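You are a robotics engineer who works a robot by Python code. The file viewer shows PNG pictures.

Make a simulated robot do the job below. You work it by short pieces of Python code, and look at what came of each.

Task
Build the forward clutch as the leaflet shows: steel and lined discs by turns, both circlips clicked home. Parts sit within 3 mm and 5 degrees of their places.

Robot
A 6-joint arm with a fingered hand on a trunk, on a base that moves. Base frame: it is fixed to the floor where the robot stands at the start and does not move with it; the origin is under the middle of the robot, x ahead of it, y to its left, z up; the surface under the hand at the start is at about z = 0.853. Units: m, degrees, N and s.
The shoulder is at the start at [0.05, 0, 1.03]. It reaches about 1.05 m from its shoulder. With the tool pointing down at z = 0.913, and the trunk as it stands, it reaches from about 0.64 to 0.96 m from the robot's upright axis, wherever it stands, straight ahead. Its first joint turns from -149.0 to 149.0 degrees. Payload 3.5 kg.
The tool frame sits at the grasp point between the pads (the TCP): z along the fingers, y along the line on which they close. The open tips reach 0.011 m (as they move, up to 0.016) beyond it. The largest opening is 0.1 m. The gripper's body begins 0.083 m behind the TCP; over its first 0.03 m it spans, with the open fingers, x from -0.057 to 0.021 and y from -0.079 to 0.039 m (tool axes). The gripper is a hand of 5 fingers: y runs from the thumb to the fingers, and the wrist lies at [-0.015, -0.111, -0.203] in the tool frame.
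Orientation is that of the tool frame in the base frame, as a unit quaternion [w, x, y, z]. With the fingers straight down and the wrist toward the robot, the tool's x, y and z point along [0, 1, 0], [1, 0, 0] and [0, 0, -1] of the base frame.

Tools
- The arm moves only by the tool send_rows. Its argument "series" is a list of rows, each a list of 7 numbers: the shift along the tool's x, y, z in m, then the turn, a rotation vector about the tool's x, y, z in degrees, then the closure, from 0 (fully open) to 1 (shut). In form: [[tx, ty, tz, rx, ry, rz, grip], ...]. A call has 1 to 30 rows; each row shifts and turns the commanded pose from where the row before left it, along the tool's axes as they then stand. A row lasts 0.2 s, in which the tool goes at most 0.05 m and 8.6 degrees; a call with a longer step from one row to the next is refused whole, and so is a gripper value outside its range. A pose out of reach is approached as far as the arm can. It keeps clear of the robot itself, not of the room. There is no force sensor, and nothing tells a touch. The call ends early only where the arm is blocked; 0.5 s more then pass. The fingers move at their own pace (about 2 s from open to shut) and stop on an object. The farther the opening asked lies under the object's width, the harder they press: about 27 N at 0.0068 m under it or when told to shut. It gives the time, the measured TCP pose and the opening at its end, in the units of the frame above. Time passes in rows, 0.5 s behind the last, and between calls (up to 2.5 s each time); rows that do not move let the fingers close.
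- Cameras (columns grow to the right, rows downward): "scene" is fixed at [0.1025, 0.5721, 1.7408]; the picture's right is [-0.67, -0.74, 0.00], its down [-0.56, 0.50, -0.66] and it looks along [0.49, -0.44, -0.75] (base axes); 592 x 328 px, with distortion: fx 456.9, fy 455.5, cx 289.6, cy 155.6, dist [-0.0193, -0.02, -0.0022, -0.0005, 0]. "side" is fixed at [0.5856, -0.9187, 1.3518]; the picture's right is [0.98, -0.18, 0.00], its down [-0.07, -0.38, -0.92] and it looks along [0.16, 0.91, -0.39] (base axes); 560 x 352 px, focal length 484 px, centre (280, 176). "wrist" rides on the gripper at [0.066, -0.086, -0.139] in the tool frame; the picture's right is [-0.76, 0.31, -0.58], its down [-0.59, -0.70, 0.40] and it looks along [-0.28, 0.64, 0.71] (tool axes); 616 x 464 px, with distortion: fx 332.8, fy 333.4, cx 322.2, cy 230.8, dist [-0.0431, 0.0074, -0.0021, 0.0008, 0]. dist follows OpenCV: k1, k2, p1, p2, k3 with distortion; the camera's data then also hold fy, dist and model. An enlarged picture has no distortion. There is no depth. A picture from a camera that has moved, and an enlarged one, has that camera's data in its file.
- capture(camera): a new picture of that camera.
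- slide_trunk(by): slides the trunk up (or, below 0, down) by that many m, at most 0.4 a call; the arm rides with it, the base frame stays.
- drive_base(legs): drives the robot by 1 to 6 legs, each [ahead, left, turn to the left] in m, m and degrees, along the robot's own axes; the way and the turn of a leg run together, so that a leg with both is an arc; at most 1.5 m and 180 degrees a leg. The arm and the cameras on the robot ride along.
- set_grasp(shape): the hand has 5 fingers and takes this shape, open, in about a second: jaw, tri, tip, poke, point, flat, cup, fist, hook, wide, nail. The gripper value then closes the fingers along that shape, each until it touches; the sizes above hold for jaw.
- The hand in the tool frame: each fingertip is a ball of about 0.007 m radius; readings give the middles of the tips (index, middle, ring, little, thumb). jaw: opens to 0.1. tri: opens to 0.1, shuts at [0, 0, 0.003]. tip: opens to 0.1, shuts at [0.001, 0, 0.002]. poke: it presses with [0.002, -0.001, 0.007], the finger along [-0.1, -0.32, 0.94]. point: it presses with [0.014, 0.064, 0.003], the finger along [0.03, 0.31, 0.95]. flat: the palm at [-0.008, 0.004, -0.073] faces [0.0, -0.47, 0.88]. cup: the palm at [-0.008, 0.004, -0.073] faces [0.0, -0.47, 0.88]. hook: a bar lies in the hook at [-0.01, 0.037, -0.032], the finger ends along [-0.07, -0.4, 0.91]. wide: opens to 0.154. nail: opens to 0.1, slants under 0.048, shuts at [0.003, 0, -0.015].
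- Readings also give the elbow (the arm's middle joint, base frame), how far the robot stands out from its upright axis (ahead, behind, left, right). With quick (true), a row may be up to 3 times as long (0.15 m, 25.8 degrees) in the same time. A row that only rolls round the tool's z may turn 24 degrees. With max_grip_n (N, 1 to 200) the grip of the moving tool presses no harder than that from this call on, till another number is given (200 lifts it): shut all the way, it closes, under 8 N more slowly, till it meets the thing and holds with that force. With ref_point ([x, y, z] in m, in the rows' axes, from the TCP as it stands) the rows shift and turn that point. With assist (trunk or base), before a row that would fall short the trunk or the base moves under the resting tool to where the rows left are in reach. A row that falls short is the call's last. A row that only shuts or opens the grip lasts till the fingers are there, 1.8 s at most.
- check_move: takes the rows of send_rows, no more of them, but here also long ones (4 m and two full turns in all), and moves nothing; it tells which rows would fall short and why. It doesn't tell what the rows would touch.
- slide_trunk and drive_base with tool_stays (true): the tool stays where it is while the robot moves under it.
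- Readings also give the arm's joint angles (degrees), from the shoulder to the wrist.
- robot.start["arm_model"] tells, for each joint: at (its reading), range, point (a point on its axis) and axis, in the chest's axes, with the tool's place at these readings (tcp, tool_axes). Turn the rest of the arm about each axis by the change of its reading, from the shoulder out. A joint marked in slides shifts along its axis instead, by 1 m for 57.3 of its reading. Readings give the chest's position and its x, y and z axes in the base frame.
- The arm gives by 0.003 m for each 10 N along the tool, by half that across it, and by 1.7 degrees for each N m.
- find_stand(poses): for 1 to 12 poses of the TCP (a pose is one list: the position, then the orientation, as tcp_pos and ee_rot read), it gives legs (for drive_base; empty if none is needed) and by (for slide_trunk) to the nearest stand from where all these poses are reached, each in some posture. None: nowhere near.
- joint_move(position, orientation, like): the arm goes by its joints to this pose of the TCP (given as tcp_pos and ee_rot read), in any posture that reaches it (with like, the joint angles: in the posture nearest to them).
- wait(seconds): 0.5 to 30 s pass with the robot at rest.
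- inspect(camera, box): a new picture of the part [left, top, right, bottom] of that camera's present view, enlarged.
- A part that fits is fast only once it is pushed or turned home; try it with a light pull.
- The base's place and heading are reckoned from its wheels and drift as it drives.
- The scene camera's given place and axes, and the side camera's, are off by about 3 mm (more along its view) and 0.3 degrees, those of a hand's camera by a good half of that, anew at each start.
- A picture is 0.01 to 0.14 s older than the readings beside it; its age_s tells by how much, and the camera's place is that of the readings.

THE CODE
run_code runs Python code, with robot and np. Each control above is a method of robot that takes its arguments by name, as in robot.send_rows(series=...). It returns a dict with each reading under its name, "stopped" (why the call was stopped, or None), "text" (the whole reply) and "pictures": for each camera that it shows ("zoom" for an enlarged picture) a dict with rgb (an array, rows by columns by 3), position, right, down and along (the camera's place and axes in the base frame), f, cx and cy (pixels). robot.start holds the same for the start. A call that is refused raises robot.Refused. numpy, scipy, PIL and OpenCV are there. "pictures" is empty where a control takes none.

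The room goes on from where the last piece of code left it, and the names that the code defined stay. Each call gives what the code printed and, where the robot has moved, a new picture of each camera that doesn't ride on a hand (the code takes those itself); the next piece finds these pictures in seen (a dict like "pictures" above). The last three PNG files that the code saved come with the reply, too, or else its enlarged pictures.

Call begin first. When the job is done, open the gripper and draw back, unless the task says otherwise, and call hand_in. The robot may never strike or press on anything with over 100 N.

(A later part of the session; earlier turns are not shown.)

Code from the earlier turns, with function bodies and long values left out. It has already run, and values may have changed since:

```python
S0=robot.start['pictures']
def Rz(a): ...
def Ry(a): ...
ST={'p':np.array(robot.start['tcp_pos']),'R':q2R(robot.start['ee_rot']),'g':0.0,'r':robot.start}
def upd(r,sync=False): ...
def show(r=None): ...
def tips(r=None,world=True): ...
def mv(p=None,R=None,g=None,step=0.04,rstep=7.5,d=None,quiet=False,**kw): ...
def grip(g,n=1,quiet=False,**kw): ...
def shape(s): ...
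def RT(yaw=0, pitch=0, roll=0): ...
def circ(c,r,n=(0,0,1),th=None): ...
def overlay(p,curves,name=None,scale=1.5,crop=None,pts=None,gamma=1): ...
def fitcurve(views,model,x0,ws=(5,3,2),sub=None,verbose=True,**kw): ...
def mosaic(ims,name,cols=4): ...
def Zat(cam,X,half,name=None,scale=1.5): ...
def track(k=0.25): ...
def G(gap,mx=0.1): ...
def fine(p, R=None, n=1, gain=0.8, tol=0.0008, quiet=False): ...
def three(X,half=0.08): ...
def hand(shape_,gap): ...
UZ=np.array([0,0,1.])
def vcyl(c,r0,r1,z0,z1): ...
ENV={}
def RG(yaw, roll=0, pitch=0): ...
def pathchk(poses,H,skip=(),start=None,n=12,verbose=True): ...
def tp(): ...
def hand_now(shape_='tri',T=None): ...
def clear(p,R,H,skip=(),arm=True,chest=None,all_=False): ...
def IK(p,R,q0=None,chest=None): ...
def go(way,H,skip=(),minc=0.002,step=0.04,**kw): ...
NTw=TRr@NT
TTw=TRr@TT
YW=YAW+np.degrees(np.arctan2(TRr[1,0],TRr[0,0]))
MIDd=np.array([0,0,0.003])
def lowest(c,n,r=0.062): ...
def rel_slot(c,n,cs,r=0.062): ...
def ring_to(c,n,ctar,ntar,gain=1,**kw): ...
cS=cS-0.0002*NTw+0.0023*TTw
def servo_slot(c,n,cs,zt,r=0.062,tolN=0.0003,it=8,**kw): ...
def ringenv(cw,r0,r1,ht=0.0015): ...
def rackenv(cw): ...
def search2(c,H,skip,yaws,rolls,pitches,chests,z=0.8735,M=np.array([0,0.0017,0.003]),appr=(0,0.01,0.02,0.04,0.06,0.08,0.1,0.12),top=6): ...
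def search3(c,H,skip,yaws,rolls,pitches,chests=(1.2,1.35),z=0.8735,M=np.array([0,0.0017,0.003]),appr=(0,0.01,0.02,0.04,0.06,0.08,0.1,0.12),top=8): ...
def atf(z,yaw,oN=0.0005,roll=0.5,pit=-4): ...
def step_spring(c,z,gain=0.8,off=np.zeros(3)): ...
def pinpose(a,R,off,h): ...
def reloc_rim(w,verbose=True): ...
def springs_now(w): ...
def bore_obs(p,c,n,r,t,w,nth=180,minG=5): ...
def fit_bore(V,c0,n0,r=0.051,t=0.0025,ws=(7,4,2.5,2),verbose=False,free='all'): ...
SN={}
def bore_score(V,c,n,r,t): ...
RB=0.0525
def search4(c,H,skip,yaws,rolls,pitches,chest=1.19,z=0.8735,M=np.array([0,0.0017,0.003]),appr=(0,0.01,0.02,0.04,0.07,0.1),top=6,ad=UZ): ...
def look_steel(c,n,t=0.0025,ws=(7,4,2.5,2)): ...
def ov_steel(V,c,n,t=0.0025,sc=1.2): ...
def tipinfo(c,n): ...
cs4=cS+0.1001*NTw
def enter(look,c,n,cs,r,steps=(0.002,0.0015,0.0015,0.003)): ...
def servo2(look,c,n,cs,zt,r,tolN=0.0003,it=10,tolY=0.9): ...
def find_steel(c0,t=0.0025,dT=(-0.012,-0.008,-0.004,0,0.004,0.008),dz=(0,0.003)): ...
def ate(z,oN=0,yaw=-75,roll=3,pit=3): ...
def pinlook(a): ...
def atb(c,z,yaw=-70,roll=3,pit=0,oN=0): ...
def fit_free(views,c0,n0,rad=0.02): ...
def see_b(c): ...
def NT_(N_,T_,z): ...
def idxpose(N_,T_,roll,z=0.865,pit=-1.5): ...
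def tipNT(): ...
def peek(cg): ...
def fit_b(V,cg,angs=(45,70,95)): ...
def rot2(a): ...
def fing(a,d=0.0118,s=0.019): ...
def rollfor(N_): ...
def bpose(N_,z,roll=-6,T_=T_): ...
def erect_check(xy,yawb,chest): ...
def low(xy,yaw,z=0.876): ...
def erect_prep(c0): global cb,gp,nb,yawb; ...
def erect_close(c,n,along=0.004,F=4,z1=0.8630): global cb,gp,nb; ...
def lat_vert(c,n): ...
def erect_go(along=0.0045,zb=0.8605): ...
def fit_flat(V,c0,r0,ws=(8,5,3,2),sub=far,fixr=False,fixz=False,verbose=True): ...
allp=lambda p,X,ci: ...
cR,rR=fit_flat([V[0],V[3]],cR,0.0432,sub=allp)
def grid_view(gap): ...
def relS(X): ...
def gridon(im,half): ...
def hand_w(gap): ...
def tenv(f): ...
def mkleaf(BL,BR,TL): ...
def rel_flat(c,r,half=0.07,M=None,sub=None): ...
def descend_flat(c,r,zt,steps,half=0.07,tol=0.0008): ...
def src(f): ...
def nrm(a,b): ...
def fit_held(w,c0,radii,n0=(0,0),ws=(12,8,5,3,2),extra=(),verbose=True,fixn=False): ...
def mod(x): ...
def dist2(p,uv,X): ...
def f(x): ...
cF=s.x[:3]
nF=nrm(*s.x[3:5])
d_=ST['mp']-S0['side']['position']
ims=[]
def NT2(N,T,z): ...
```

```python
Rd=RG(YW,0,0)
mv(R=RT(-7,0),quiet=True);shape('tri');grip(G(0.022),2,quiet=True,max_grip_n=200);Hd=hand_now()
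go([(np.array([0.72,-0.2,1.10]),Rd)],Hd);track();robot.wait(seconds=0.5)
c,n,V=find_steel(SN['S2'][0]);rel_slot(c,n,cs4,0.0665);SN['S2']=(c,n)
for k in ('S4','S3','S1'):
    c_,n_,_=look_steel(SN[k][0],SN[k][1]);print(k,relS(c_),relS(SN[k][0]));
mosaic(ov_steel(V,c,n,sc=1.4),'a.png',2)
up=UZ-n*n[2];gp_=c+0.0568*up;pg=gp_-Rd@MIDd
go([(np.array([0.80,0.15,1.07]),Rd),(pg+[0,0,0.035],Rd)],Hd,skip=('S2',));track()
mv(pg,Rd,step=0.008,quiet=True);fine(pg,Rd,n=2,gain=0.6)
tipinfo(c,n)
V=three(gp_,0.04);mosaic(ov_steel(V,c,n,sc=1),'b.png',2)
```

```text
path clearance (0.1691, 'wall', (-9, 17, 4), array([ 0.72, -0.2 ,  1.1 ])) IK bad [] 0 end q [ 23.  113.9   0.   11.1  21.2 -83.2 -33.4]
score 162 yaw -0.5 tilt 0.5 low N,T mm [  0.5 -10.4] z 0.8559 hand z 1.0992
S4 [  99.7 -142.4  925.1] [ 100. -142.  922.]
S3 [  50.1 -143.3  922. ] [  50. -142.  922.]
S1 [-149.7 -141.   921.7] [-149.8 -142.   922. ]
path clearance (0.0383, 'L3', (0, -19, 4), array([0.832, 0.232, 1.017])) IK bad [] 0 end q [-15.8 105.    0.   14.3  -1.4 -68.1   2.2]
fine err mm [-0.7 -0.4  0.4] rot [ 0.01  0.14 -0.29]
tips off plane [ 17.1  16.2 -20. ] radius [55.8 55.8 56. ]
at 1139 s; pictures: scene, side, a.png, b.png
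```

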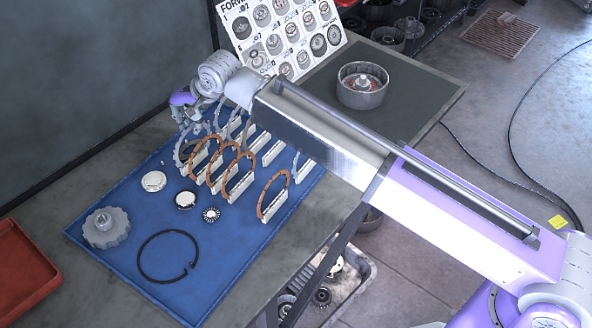

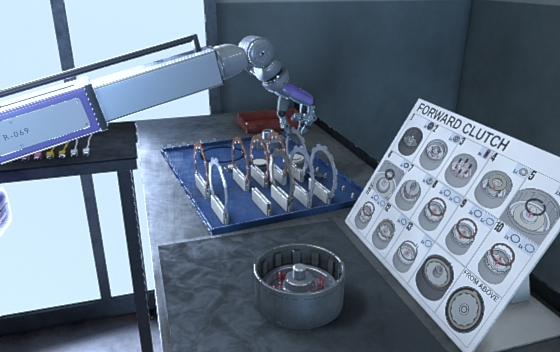

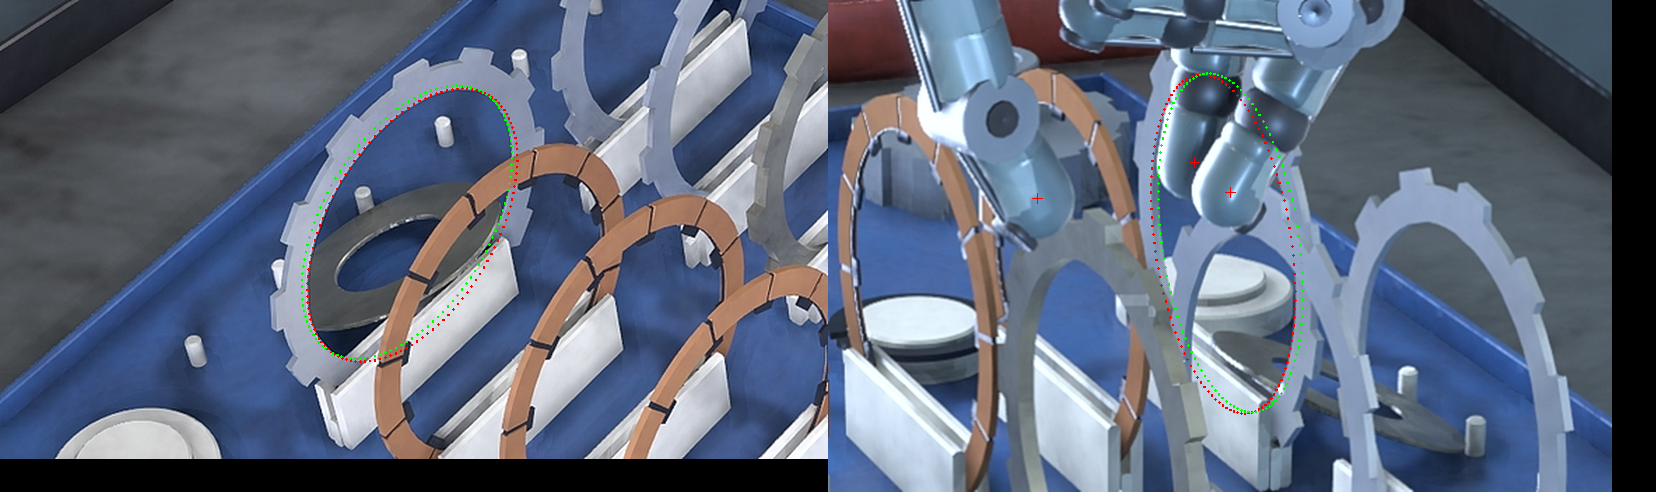

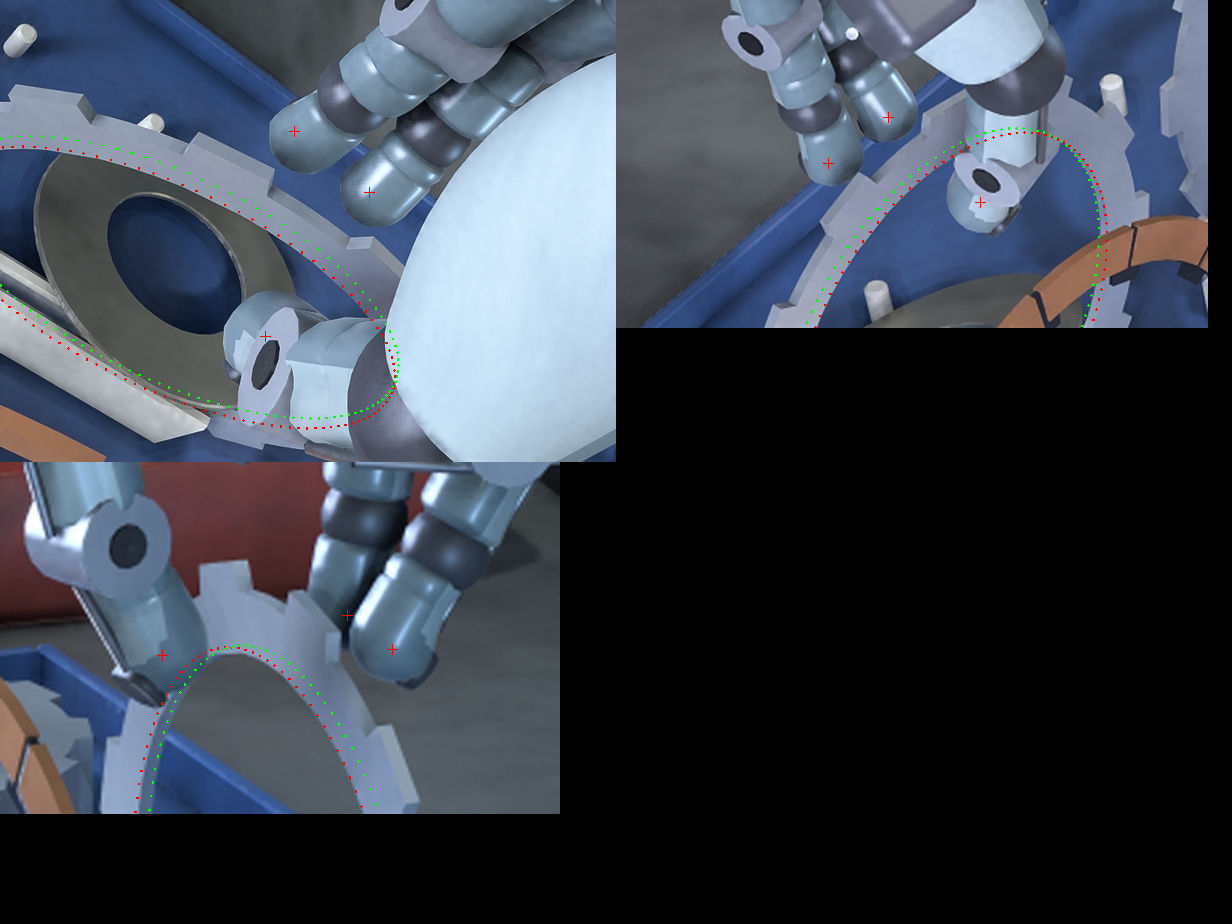

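```python
mv(d=np.array([0,0,0.001])+0.0008*NTw,quiet=True)
for i in range(3): grip(1,1,max_grip_n=15,quiet=True)
tp();c,n,V=look_steel(c,n);rel_slot(c,n,cs4,0.0665);tipinfo(c,n)
ims=[]
for dz in (0.012,0.009,0.009):
    mv(d=[0,0,dz],step=0.002,quiet=True);c,n,V=look_steel(c+[0,0,dz],n);rel_slot(c,n,cs4,0.0665);tipinfo(c,n)
    ims+= [Zat('side',cF+[0,0,0.01],0.045)['rgb'],Zat('scene',cF+[0,0,0.01],0.05)['rgb']]
mosaic(ims,'a.png',2)
```

```text
1142.7 gap 0.0 idx [8.3 4.9 0.6] thumb [ 0.3 -7.3  3. ] mid [-10.4   5.2   4.3]
yaw -0.4 tilt 1.4 low N,T mm [  0.8 -10.9] z 0.8558 hand z 0.9831
tips off plane [ 6.5  6.7 -5.8] radius [60.4 57.9 58.1]
yaw -0.0 tilt 0.6 low N,T mm [ 0.  -8.9] z 0.8664 hand z 0.9947
tips off plane [ 7.2  7.2 -5.4] radius [61.4 59.1 58.8]
yaw -0.7 tilt 0.9 low N,T mm [ 0.4 -8.7] z 0.8767 hand z 1.0037
tips off plane [ 6.9  5.9 -5.6] radius [60.1 57.3 57.6]
yaw -2.7 tilt 0.6 low N,T mm [-0.3 -9.4] z 0.8855 hand z 1.0126
tips off plane [ 7.   6.5 -5.2] radius [58.6 57.2 57.6]
at 1147 s; pictures: scene, side, a.png
```

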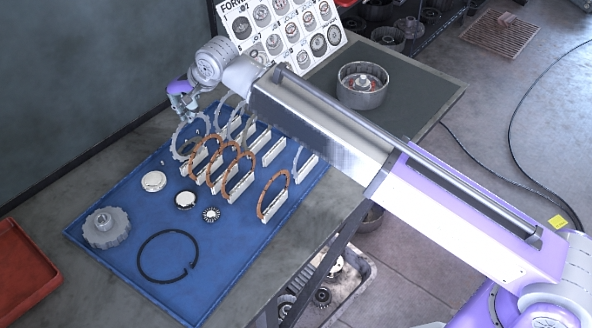

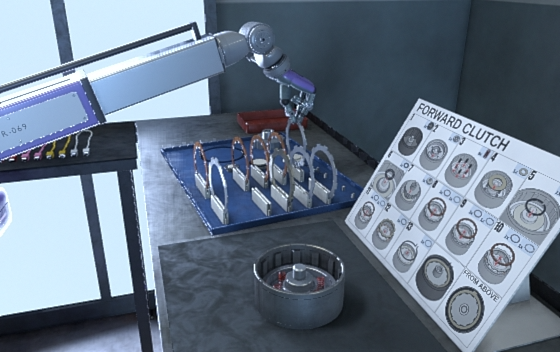

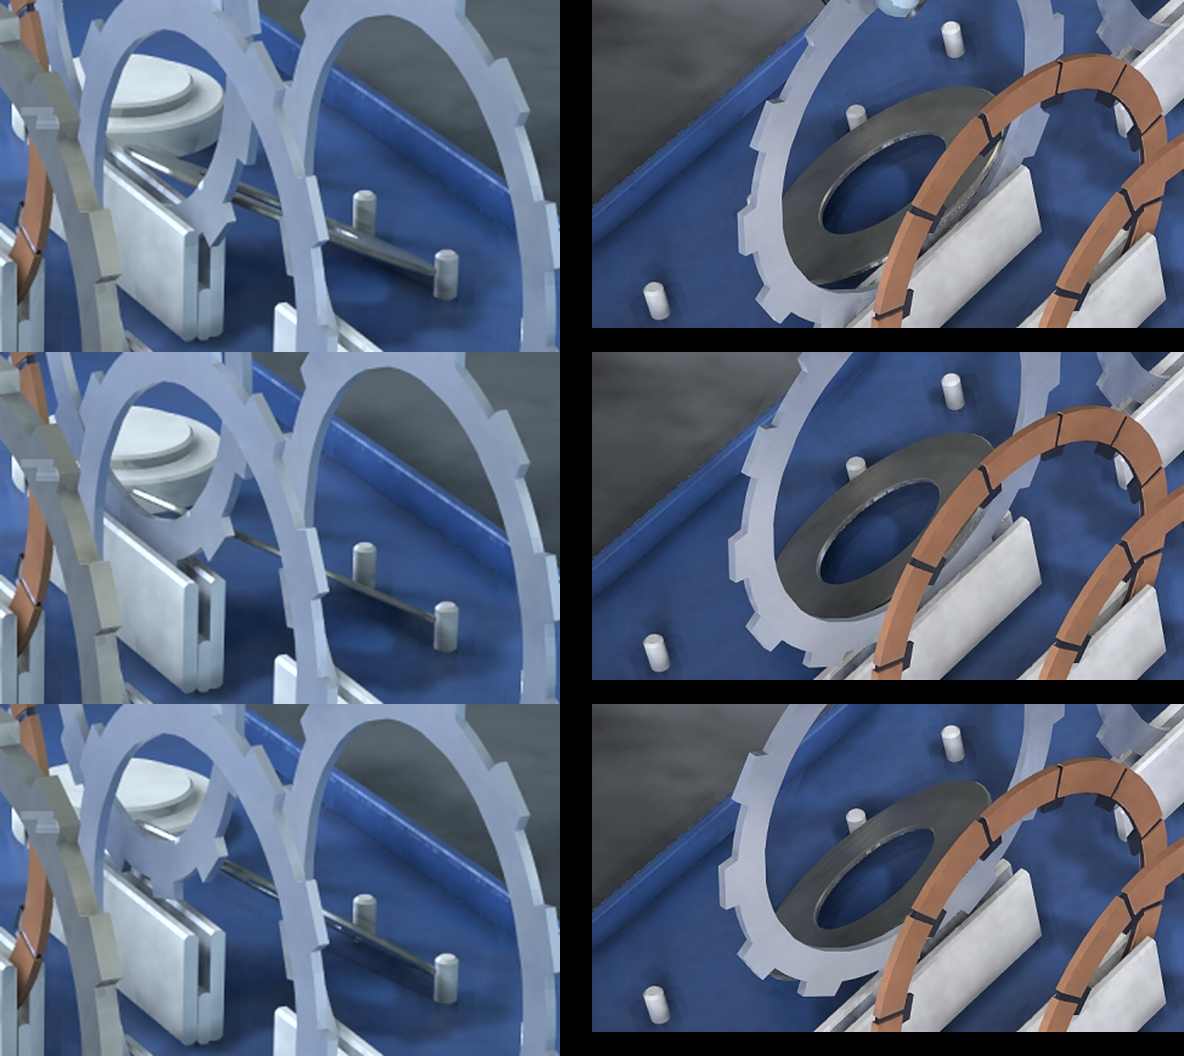

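```python
ims=[]
for d_ in (np.array([0,0,0.006]),-0.007*NTw,-0.008*NTw,np.array([0,0,0.02])):
    mv(d=d_,step=0.002,quiet=True);c,n,V=look_steel(c+d_,n);rel_slot(c,n,cs4,0.0665);tipinfo(c,n)
    ims+= [Zat('side',cF+[0,0,0.01],0.045)['rgb'],Zat('scene',cF+[0,0,0.01],0.05)['rgb']]
mosaic(ims,'a.png',2)
```

```text
yaw -1.4 tilt -0.1 low N,T mm [-0.8 -8.7] z 0.8932 hand z 1.0192
tips off plane [ 7.2  5.4 -5.5] radius [57.  57.2 56.7]
yaw -4.8 tilt 0.4 low N,T mm [-7.6 -8.6] z 0.8943 hand z 1.0192
tips off plane [ 6.9  4.8 -5.3] radius [55.8 56.8 54.9]
yaw -5.1 tilt -0.5 low N,T mm [-17.3  -7.5] z 0.8941 hand z 1.0198
tips off plane [ 7.1  4.6 -6.9] radius [56.7 56.8 56.1]
yaw -4.5 tilt -0.6 low N,T mm [-15.6  -6.6] z 0.9144 hand z 1.0379
tips off plane [ 7.6  4.9 -6.4] radius [54.3 54.9 53.4]
at 1153 s; pictures: scene, side, a.png
```

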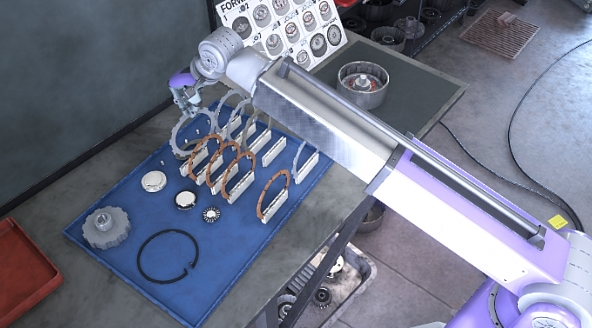

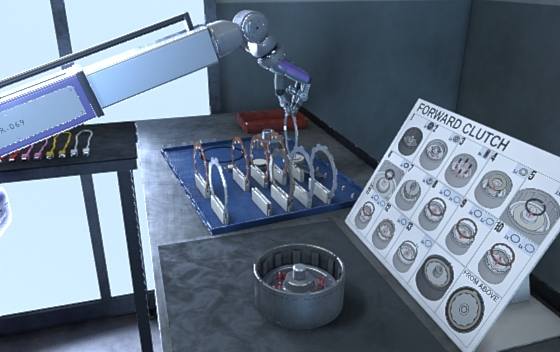

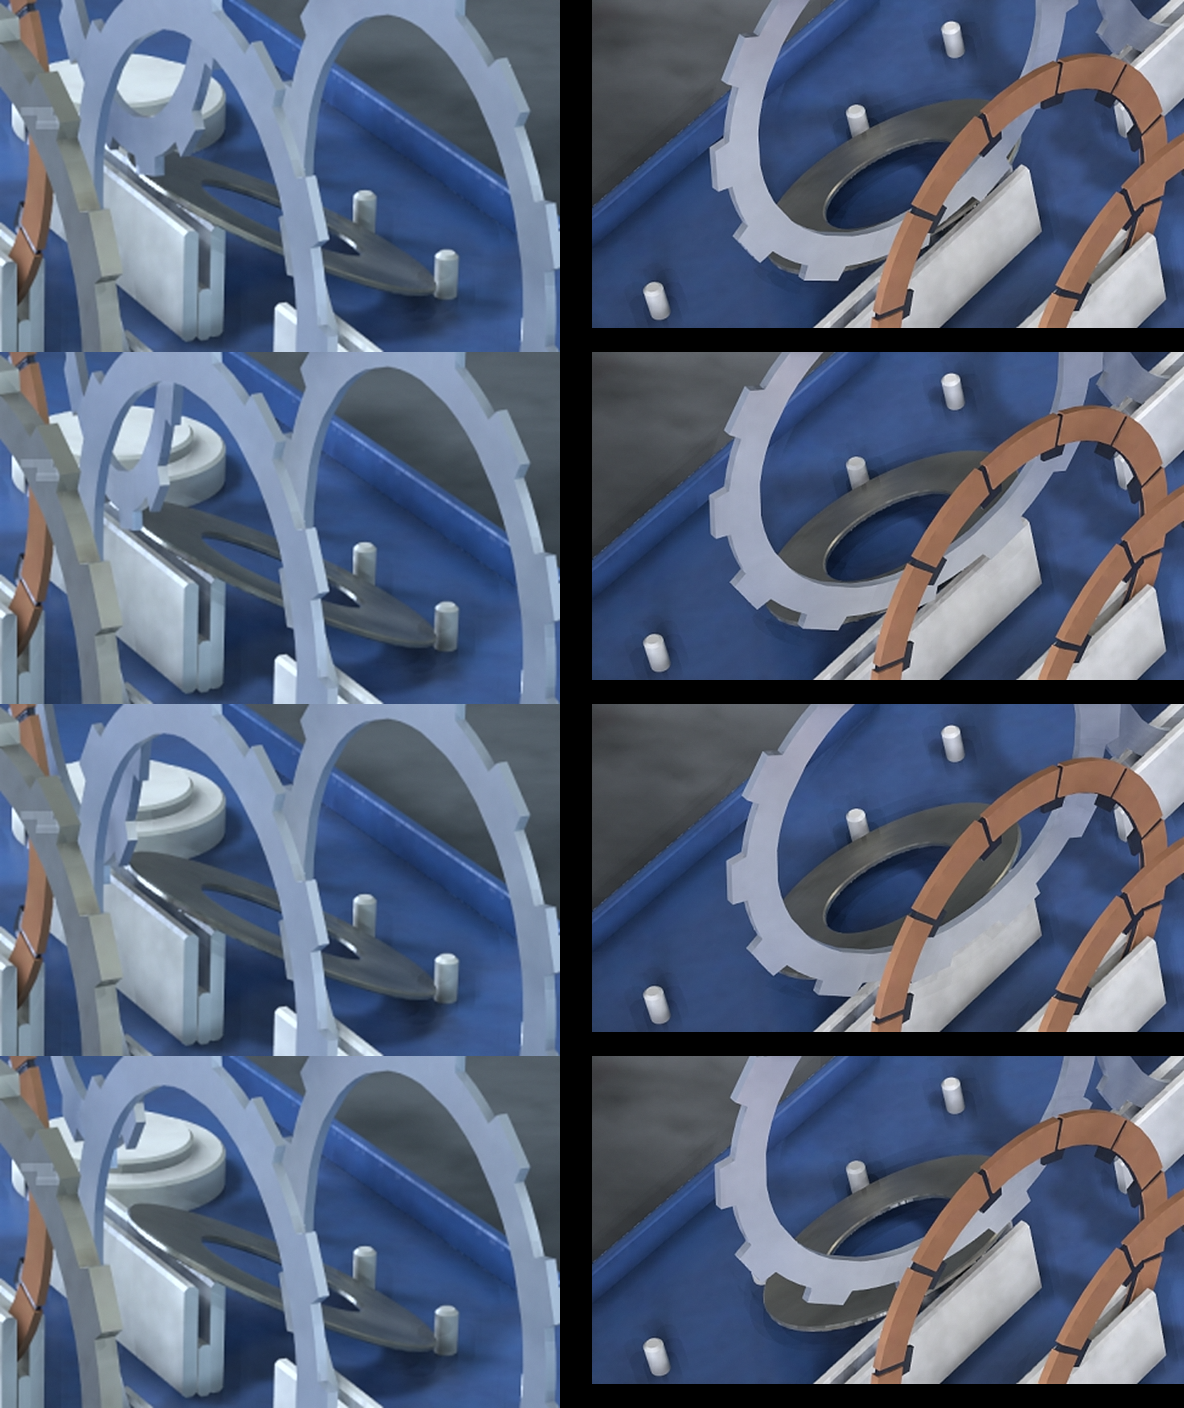

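```python
for i in range(2):
    c,n,V=look_steel(c,n,ws=(10,7,4,2.5,2));rel_slot(c,n,cs4,0.0665);tipinfo(c,n);tp()
top=ST['mp']
mosaic(ov_steel(V,c,n,sc=1)+[Zat('wrist',top,0.03)['rgb'],Zat('side',top,0.025)['rgb']],'a.png',2)
```

```text
yaw -4.4 tilt -2.2 low N,T mm [-16.9  -6. ] z 0.915 hand z 1.0379
tips off plane [ 5.4  2.8 -8.5] radius [53.9 54.6 52.7]
1153.1 gap 0.0 idx [7.3 6.2 2.8] thumb [ 0.4 -8.3  3.8] mid [-6.8  2.5  3.3]
yaw -4.5 tilt -2.9 low N,T mm [-18.   -5.2] z 0.9175 hand z 1.0379
tips off plane [ 5.1  2.5 -8.8] radius [51.5 52.4 50.2]
1153.1 gap 0.0 idx [7.3 6.2 2.8] thumb [ 0.4 -8.3  3.8] mid [-6.8  2.5  3.3]
at 1153 s; pictures: a.png
```

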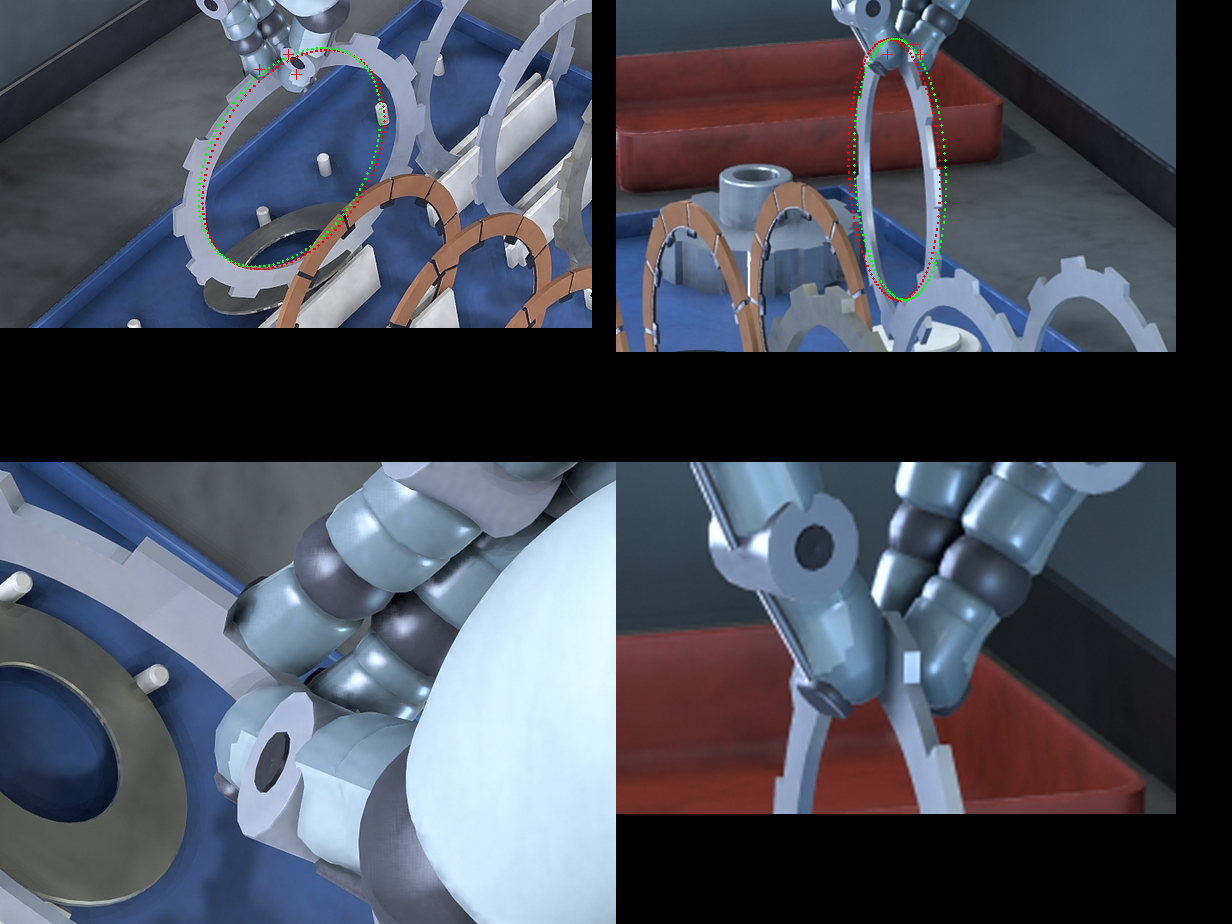

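```python
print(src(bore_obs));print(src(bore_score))
def held_steel(t=0.0025,yaws=(-14,-10,-6,-2,2),rad=(0.055,0.0575,0.06),dTs=(0,),V=None):
    T=tips()[[0,1,4]];m=(T[0]+T[1])/4+T[2]/2;Rh=ST['mR'];best=[]
    V=V or [Zat('scene',m+0.057*Rh[:,2],0.075),Zat('side',m+0.057*Rh[:,2],0.072)]
    for y_ in yaws:
        for r_ in rad:
          for dT in dTs:
            n0=Rh@Rz(-y_)@np.array([0,1,0.]);c0=m+r_*Rh[:,2]+dT*Rh[:,0]
            c,n=fit_bore(V,c0,n0,r=RB,t=t,ws=(4,2.5,2));best.append((bore_score(V,c,n,RB,t),c,n))
    best.sort(key=lambda b:-b[0]);print('scores',[int(b[0]) for b in best[:5]],end=' ');return best[0][1],best[0][2],V
c,n,V=held_steel(dTs=(-0.003,0,0.003));rel_slot(c,n,cs4,0.0665);tipinfo(c,n)
mosaic(ov_steel(V,c,n,sc=1.5),'a.png',2)
```

```text
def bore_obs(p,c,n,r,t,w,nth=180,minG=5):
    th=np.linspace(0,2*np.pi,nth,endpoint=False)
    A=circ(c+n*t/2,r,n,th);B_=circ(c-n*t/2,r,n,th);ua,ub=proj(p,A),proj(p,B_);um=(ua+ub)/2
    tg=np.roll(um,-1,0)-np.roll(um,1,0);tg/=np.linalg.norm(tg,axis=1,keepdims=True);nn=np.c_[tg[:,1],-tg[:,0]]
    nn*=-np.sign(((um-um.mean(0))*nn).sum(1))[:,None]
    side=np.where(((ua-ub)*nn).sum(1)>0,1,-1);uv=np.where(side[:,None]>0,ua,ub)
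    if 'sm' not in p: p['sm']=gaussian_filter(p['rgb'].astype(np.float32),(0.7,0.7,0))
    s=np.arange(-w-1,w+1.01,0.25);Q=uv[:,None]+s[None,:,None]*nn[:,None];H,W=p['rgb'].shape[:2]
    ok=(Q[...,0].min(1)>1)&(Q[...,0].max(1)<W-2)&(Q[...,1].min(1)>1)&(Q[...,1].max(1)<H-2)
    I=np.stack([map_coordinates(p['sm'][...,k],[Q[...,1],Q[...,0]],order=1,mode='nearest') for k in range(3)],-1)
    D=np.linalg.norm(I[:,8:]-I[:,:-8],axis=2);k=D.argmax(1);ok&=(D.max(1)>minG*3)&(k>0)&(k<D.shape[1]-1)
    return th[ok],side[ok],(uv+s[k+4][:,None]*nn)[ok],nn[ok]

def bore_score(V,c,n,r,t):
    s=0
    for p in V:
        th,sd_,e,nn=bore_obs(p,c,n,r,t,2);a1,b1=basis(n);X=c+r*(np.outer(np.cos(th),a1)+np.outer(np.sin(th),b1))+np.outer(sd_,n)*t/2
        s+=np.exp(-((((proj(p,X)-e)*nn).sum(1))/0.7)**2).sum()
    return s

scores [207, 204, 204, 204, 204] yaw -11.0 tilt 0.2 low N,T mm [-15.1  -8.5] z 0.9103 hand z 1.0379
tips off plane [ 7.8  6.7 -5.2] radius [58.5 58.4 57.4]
at 1153 s; pictures: a.png
```

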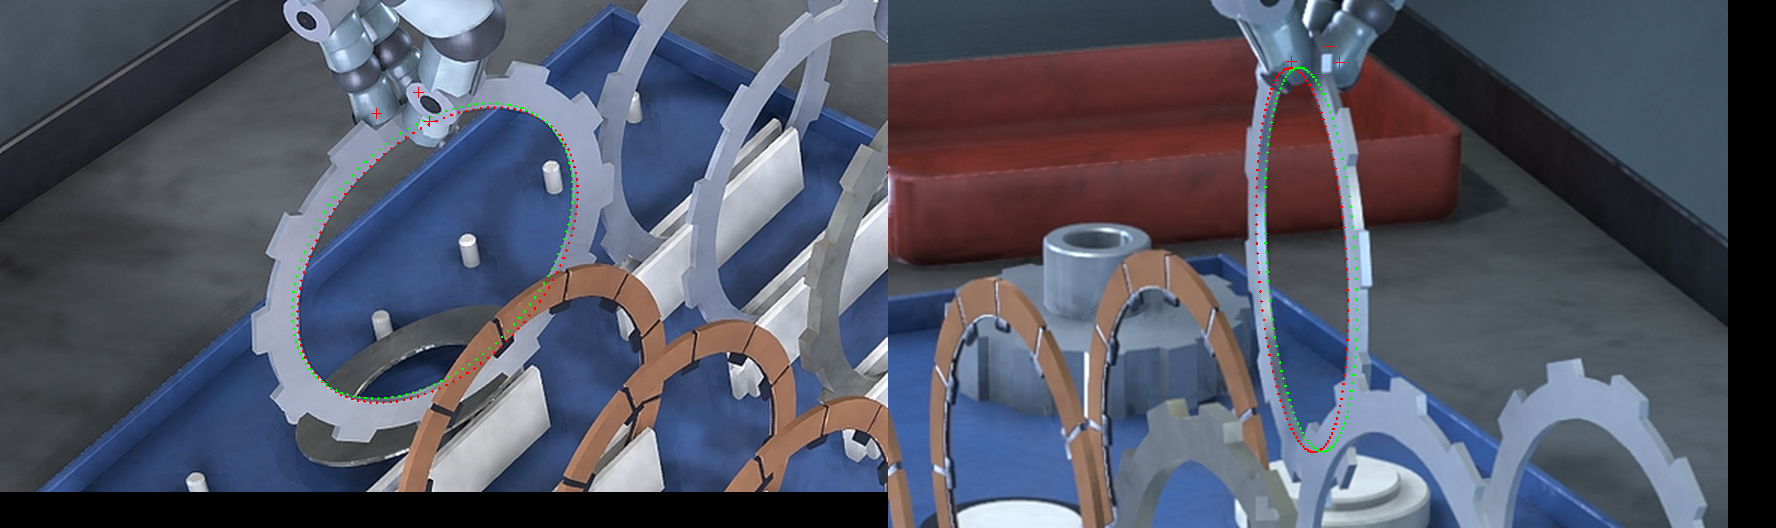

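```python
cs2=cS-0.0499*NTw-0.142*TTw
mv(d=[0,0,0.10],step=0.02,quiet=True);c=c+[0,0,0.10]
ctar=np.r_[cs2[:2],c[2]];p1,R1=ring_to(c,n,ctar,NTw);mv(p1,R1,step=0.02,quiet=True);track();c=ctar;robot.wait(seconds=0.5)
c,n,V=held_steel(yaws=(-16,-12,-8));rel_slot(c,n,cs2,0.0665);tipinfo(c,n);tp()
ctar=np.r_[cs2[:2],0.8855+0.0665+0.012];p1,R1=ring_to(c,n,ctar,NTw);print(pathchk([(p1,R1)],hand_now(),skip=('S2',)))
mv(p1,R1,step=0.02,quiet=True);robot.wait(seconds=0.5)
c,n,V=held_steel(yaws=(-16,-12,-8));rel_slot(c,n,cs2,0.0665);tipinfo(c,n)
mosaic(ov_steel(V,c,n,sc=1.5),'a.png',2)
```

```text
scores [69, 64, 61, 47, 47] yaw 3.0 tilt -1.4 low N,T mm [-1.4 -2.4] z 1.0097 hand z 1.1391
tips off plane [ 3.7  5.  -7.8] radius [62.  60.5 60.2]
1157.9 gap 0.0 idx [8.9 4.8 1.6] thumb [-2.1 -8.3  2.7] mid [-10.6   3.5   3.5]
path clearance (0.0484, 'E', (-11, 4, 4), array([0.718, 0.069, 1.027])) IK bad [] 0 end q [ -1.4 109.2   0.    6.8  12.7 -73.  -20. ]
(0.0484, True)
scores [86, 79, 70, 69, 67] yaw -0.6 tilt 1.7 low N,T mm [0.2 1.7] z 0.8979 hand z 1.0267
tips off plane [ 4.7  6.2 -5.7] radius [62.5 58.3 59.5]
at 1161 s; pictures: scene, side, a.png
```

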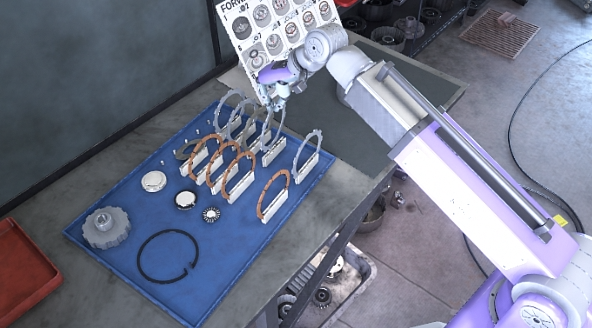

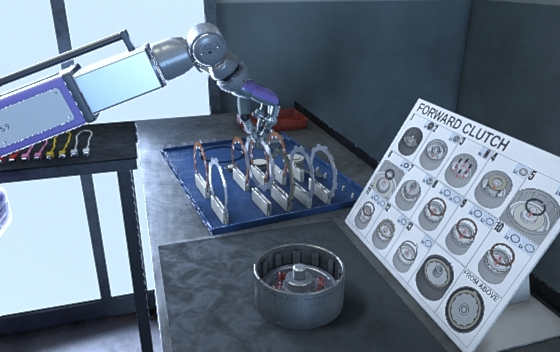

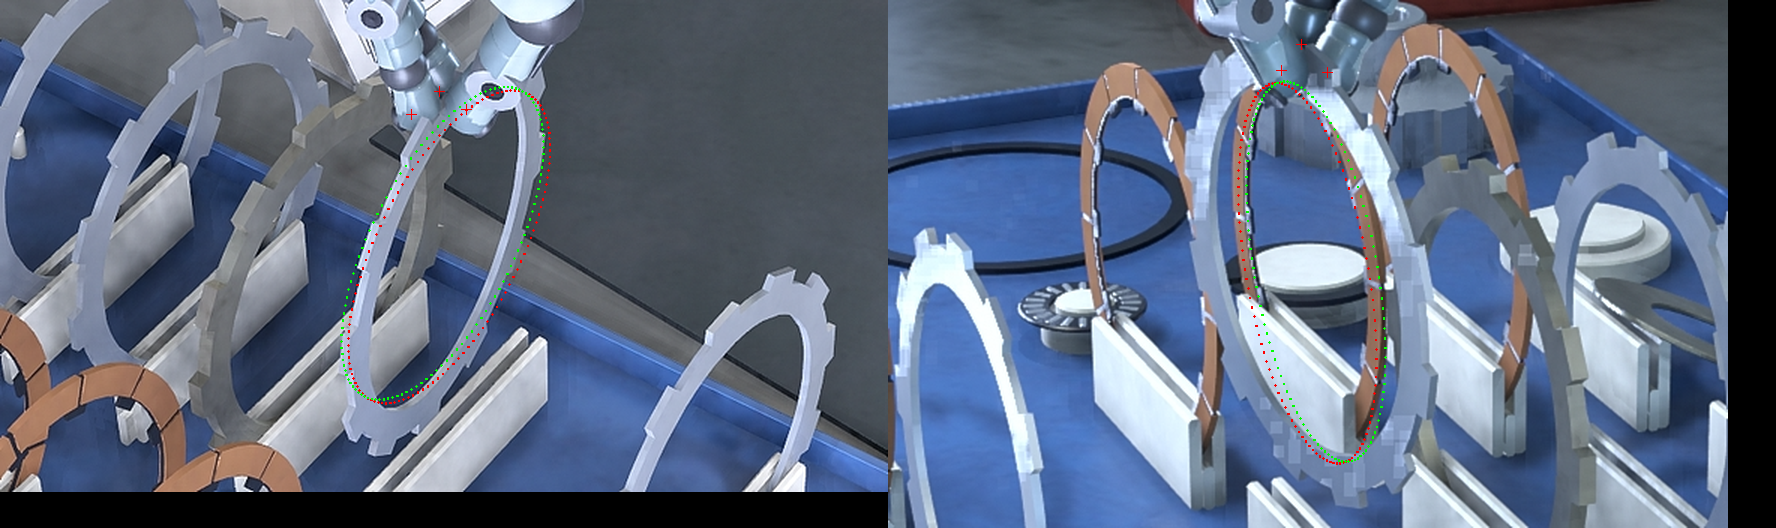

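```python
c,n,V=held_steel(yaws=(-12,-8,-4,0,4),rad=(0.056,0.059));rel_slot(c,n,cs2,0.0665);tipinfo(c,n)
mosaic(ov_steel(V,c,n,sc=1.5),'a.png',2)
for i in range(4):
    upd(robot.wait(seconds=0.5));tp();c,n,V=held_steel(yaws=(-10,-5,0),rad=(0.058,));rel_slot(c,n,cs2,0.0665)
```

```text
scores [223, 221, 159, 108, 97] yaw 8.3 tilt 2.1 low N,T mm [0.2 4.1] z 0.8988 hand z 1.0267
tips off plane [ 6.8  5.8 -5.5] radius [61.1 57.6 58.7]
1161.2 gap 0.0 idx [9.5 4.4 0.8] thumb [ 0.6 -8.2  3.3] mid [-6.3  4.3  3.6]
scores [230, 85, 69] yaw 8.5 tilt 2.2 low N,T mm [0.2 5.2] z 0.8989 hand z 1.027
1161.7 gap 0.0 idx [9.5 4.4 0.8] thumb [ 0.6 -8.2  3.3] mid [-8.3  4.2  3.7]
scores [213, 154, 80] yaw 6.2 tilt 2.9 low N,T mm [2.2 3.6] z 0.8988 hand z 1.027
1162.2 gap 0.0 idx [9.5 4.4 0.8] thumb [ 0.6 -8.2  3.3] mid [-8.3  4.2  3.7]
scores [220, 154, 79] yaw 6.5 tilt 2.9 low N,T mm [2.2 3.7] z 0.8989 hand z 1.027
1162.7 gap 0.0 idx [9.5 4.4 0.8] thumb [ 0.6 -8.2  3.3] mid [-8.3  4.2  3.7]
scores [157, 155, 77] yaw 4.5 tilt 2.4 low N,T mm [0.2 3.6] z 0.9002 hand z 1.027
at 1163 s; pictures: scene, side, a.png
```

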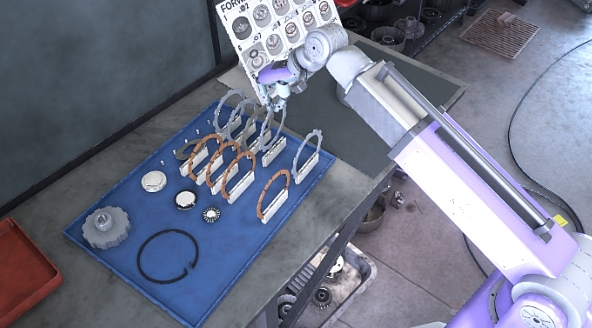

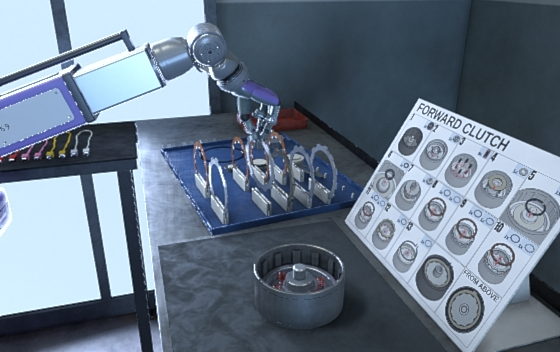

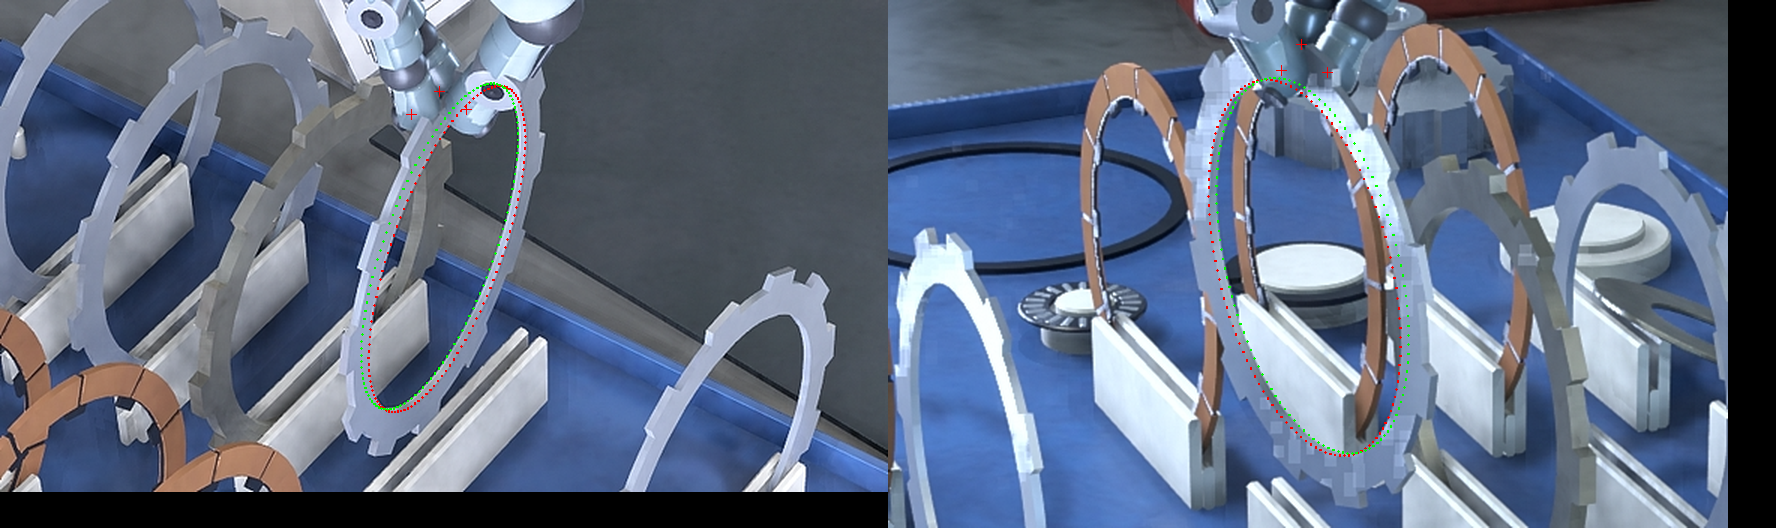

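```python
def look_held(c,n,t=0.0025):
    V=[Zat('scene',c,0.072),Zat('side',c,0.07)];best=[]
    for y_ in (0,-3.5,3.5,-7,7):
        c1,n1=fit_bore(V,c,Rz(y_)@n,r=RB,t=t,ws=(5,3,2));best.append((bore_score(V,c1,n1,RB,t),c1,n1))
    best.sort(key=lambda b:-b[0]);print('sc',int(best[0][0]),end=' ');return best[0][1],best[0][2],V
c,n,V=look_held(c,n);rel_slot(c,n,cs2,0.0665)
p1,R1=ring_to(c,n,np.r_[cs2[:2],0.8855+0.0665+0.005],NTw);mv(p1,R1,step=0.005,quiet=True);c=np.r_[cs2[:2],0.8855+0.0665+0.005];n=NTw.copy()
c,n,ok=servo2(look_held,c,n,cs2+0.0004*NTw,0.8870,0.0665,tolN=0.00025,tolY=1.5);print(ok)
if ok:
    c,n,V,ok=enter(look_held,c,n,cs2+0.0004*NTw,0.0665);tipinfo(c,n)
else: c,n,V=look_held(c,n)
b=lowest(c,n,0.0665);mosaic(ov_steel(V,c,n,sc=1)+[Zat('wrist',b+[0,0,0.01],0.04)['rgb'],Zat('side',b,0.025)['rgb']],'a.png',2)
```

```text
sc 209 yaw 6.2 tilt 2.8 low N,T mm [2.1 3.5] z 0.8989 hand z 1.027
sc 251 yaw -0.9 tilt 0.2 low N,T mm [-0.1 -1.4] z 0.8901 hand z 1.0187
sc 242 yaw -0.2 tilt 0.1 low N,T mm [-0.5 -1. ] z 0.8887 hand z 1.0164
sc 238 yaw -0.2 tilt 0.2 low N,T mm [-0.2 -1. ] z 0.8879 hand z 1.0148
sc 250 yaw -0.2 tilt 0.1 low N,T mm [-0.1 -0.9] z 0.8873 hand z 1.0147
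True
sc 249 sc 242 yaw -0.2 tilt 0.1 low N,T mm [-0.2 -1.9] z 0.8854 hand z 1.0128
sc 243 yaw -0.2 tilt 0.1 low N,T mm [ 0.3 -1.6] z 0.8836 hand z 1.011
sc 228 yaw -0.2 tilt 0.1 low N,T mm [ 0.7 -1.7] z 0.8815 hand z 1.0092
sc 255 yaw -0.2 tilt 0.1 low N,T mm [ 0.6 -0.7] z 0.8788 hand z 1.0077
tips off plane [ 5.6  6.  -6.7] radius [62.  59.4 59.3]
at 1168 s; pictures: scene, side, a.png
```

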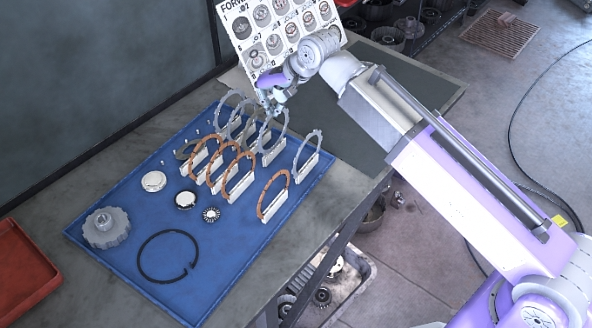

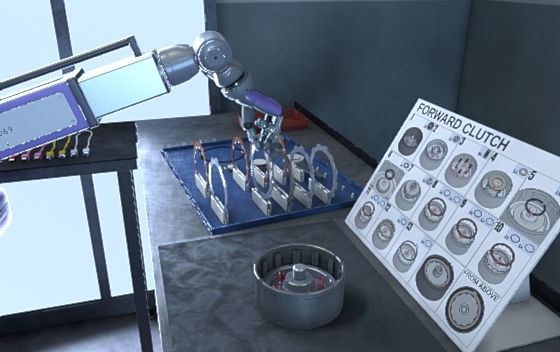

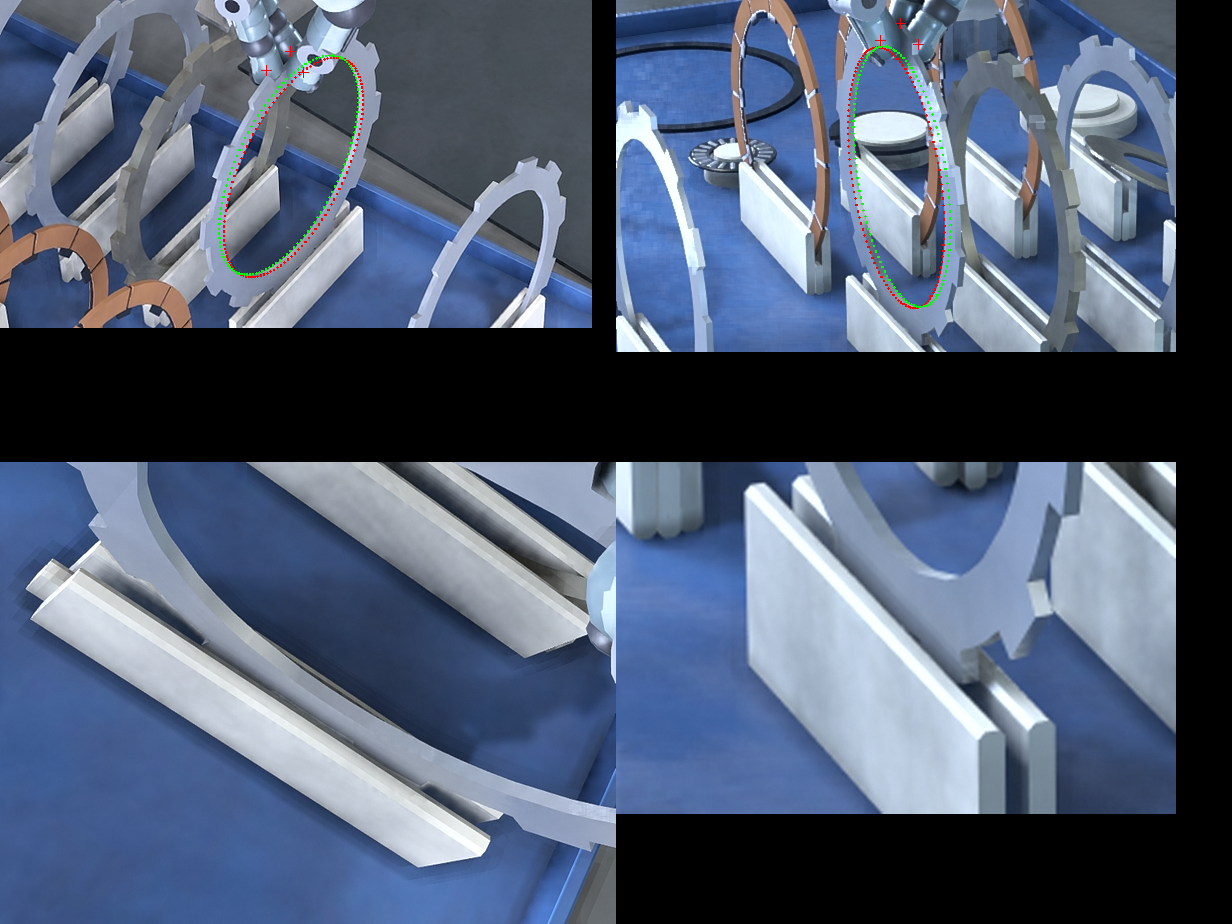

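```python
good=True
for s in (0.005,0.006,0.006,0.0045):
    z0=lowest(c,n,0.0665)[2];mv(d=[0,0,-s],step=0.002,quiet=True);c,n,V=look_held(c-[0,0,s],n);b=rel_slot(c,n,cs2,0.0665)
    if z0-b[2]<s*0.4: good=False;print('not following');break
if good:
    grip(G(0.020),2,max_grip_n=200,quiet=True);tp()
    mv(d=[0,0,0.03],step=0.008,quiet=True);mv(d=[0,0,0.03],quiet=True);track()
    go([(np.array([0.88,0.17,1.04]),Rd),(np.array([0.90,0.20,1.02]),Rd)],hand_now(),skip=('S2',));track();robot.wait(seconds=0.5)
    c,n,V=find_steel(np.r_[cs2[:2],0.922],dT=(-0.004,0,0.004));rel_slot(c,n,cs2,0.0665)
    SN['S2']=(c,n);ENV['S2']=ringenv(c,RB,0.0665,0.002)
    VF=[Zat('wrist',cF,0.06),Zat('scene',cF,0.05),Zat('side',cF,0.04)]
    def modF(x): return [circ(x[:3],0.0433,nrm(*x[3:5])),circ(x[:3],0.0229,nrm(*x[3:5]))]
    x=fitcurve(VF,modF,np.r_[cF-[0,0,0.0005],nF[:2]/nF[2]],ws=(8,5,3,2));cF=x[:3];nF=nrm(*x[3:5]);print(relS(cF),np.degrees(np.arccos(nF[2])),np.degrees(np.arctan2(nF[1],nF[0]))-YW)
    mosaic([overlay(v,modF(x),scale=1.4) for v in VF]+[ov_steel(V,c,n,sc=1.4)[1]],'a.png',2)
```

```text
sc 223 yaw -0.3 tilt 0.2 low N,T mm [ 0.9 -1.4] z 0.8734 hand z 1.0007
sc 208 yaw -0.6 tilt -0.0 low N,T mm [ 0.6 -1.4] z 0.8675 hand z 0.9961
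sc 192 yaw -0.5 tilt -0.7 low N,T mm [ 0.5 -1.5] z 0.8624 hand z 0.9887
sc 202 yaw -0.5 tilt -0.6 low N,T mm [ 0.4 -1.4] z 0.8572 hand z 0.984
1173.8 gap 0.0214 idx [ 8.  16.9  3.4] thumb [ -0.3 -18.    2.8] mid [-9.4 17.1  3.9]
path clearance (0.0439, 'S3', (-9, 17, 4), array([0.788, 0.11 , 1.043])) IK bad [] 0 end q [-12.  104.1   0.   17.5   1.1 -67.1  -1.8]
score 203 yaw 0.1 tilt 0.2 low N,T mm [ 0.8 -7.4] z 0.8551 hand z 1.0207
fit [0.8686 0.2256 0.8744 0.4429 0.1089] n 649 mad 0.75
[133.3 -25.5 874.4] 24.517659798738045 0.09251924509652198
at 1179 s; pictures: scene, side, a.png
```

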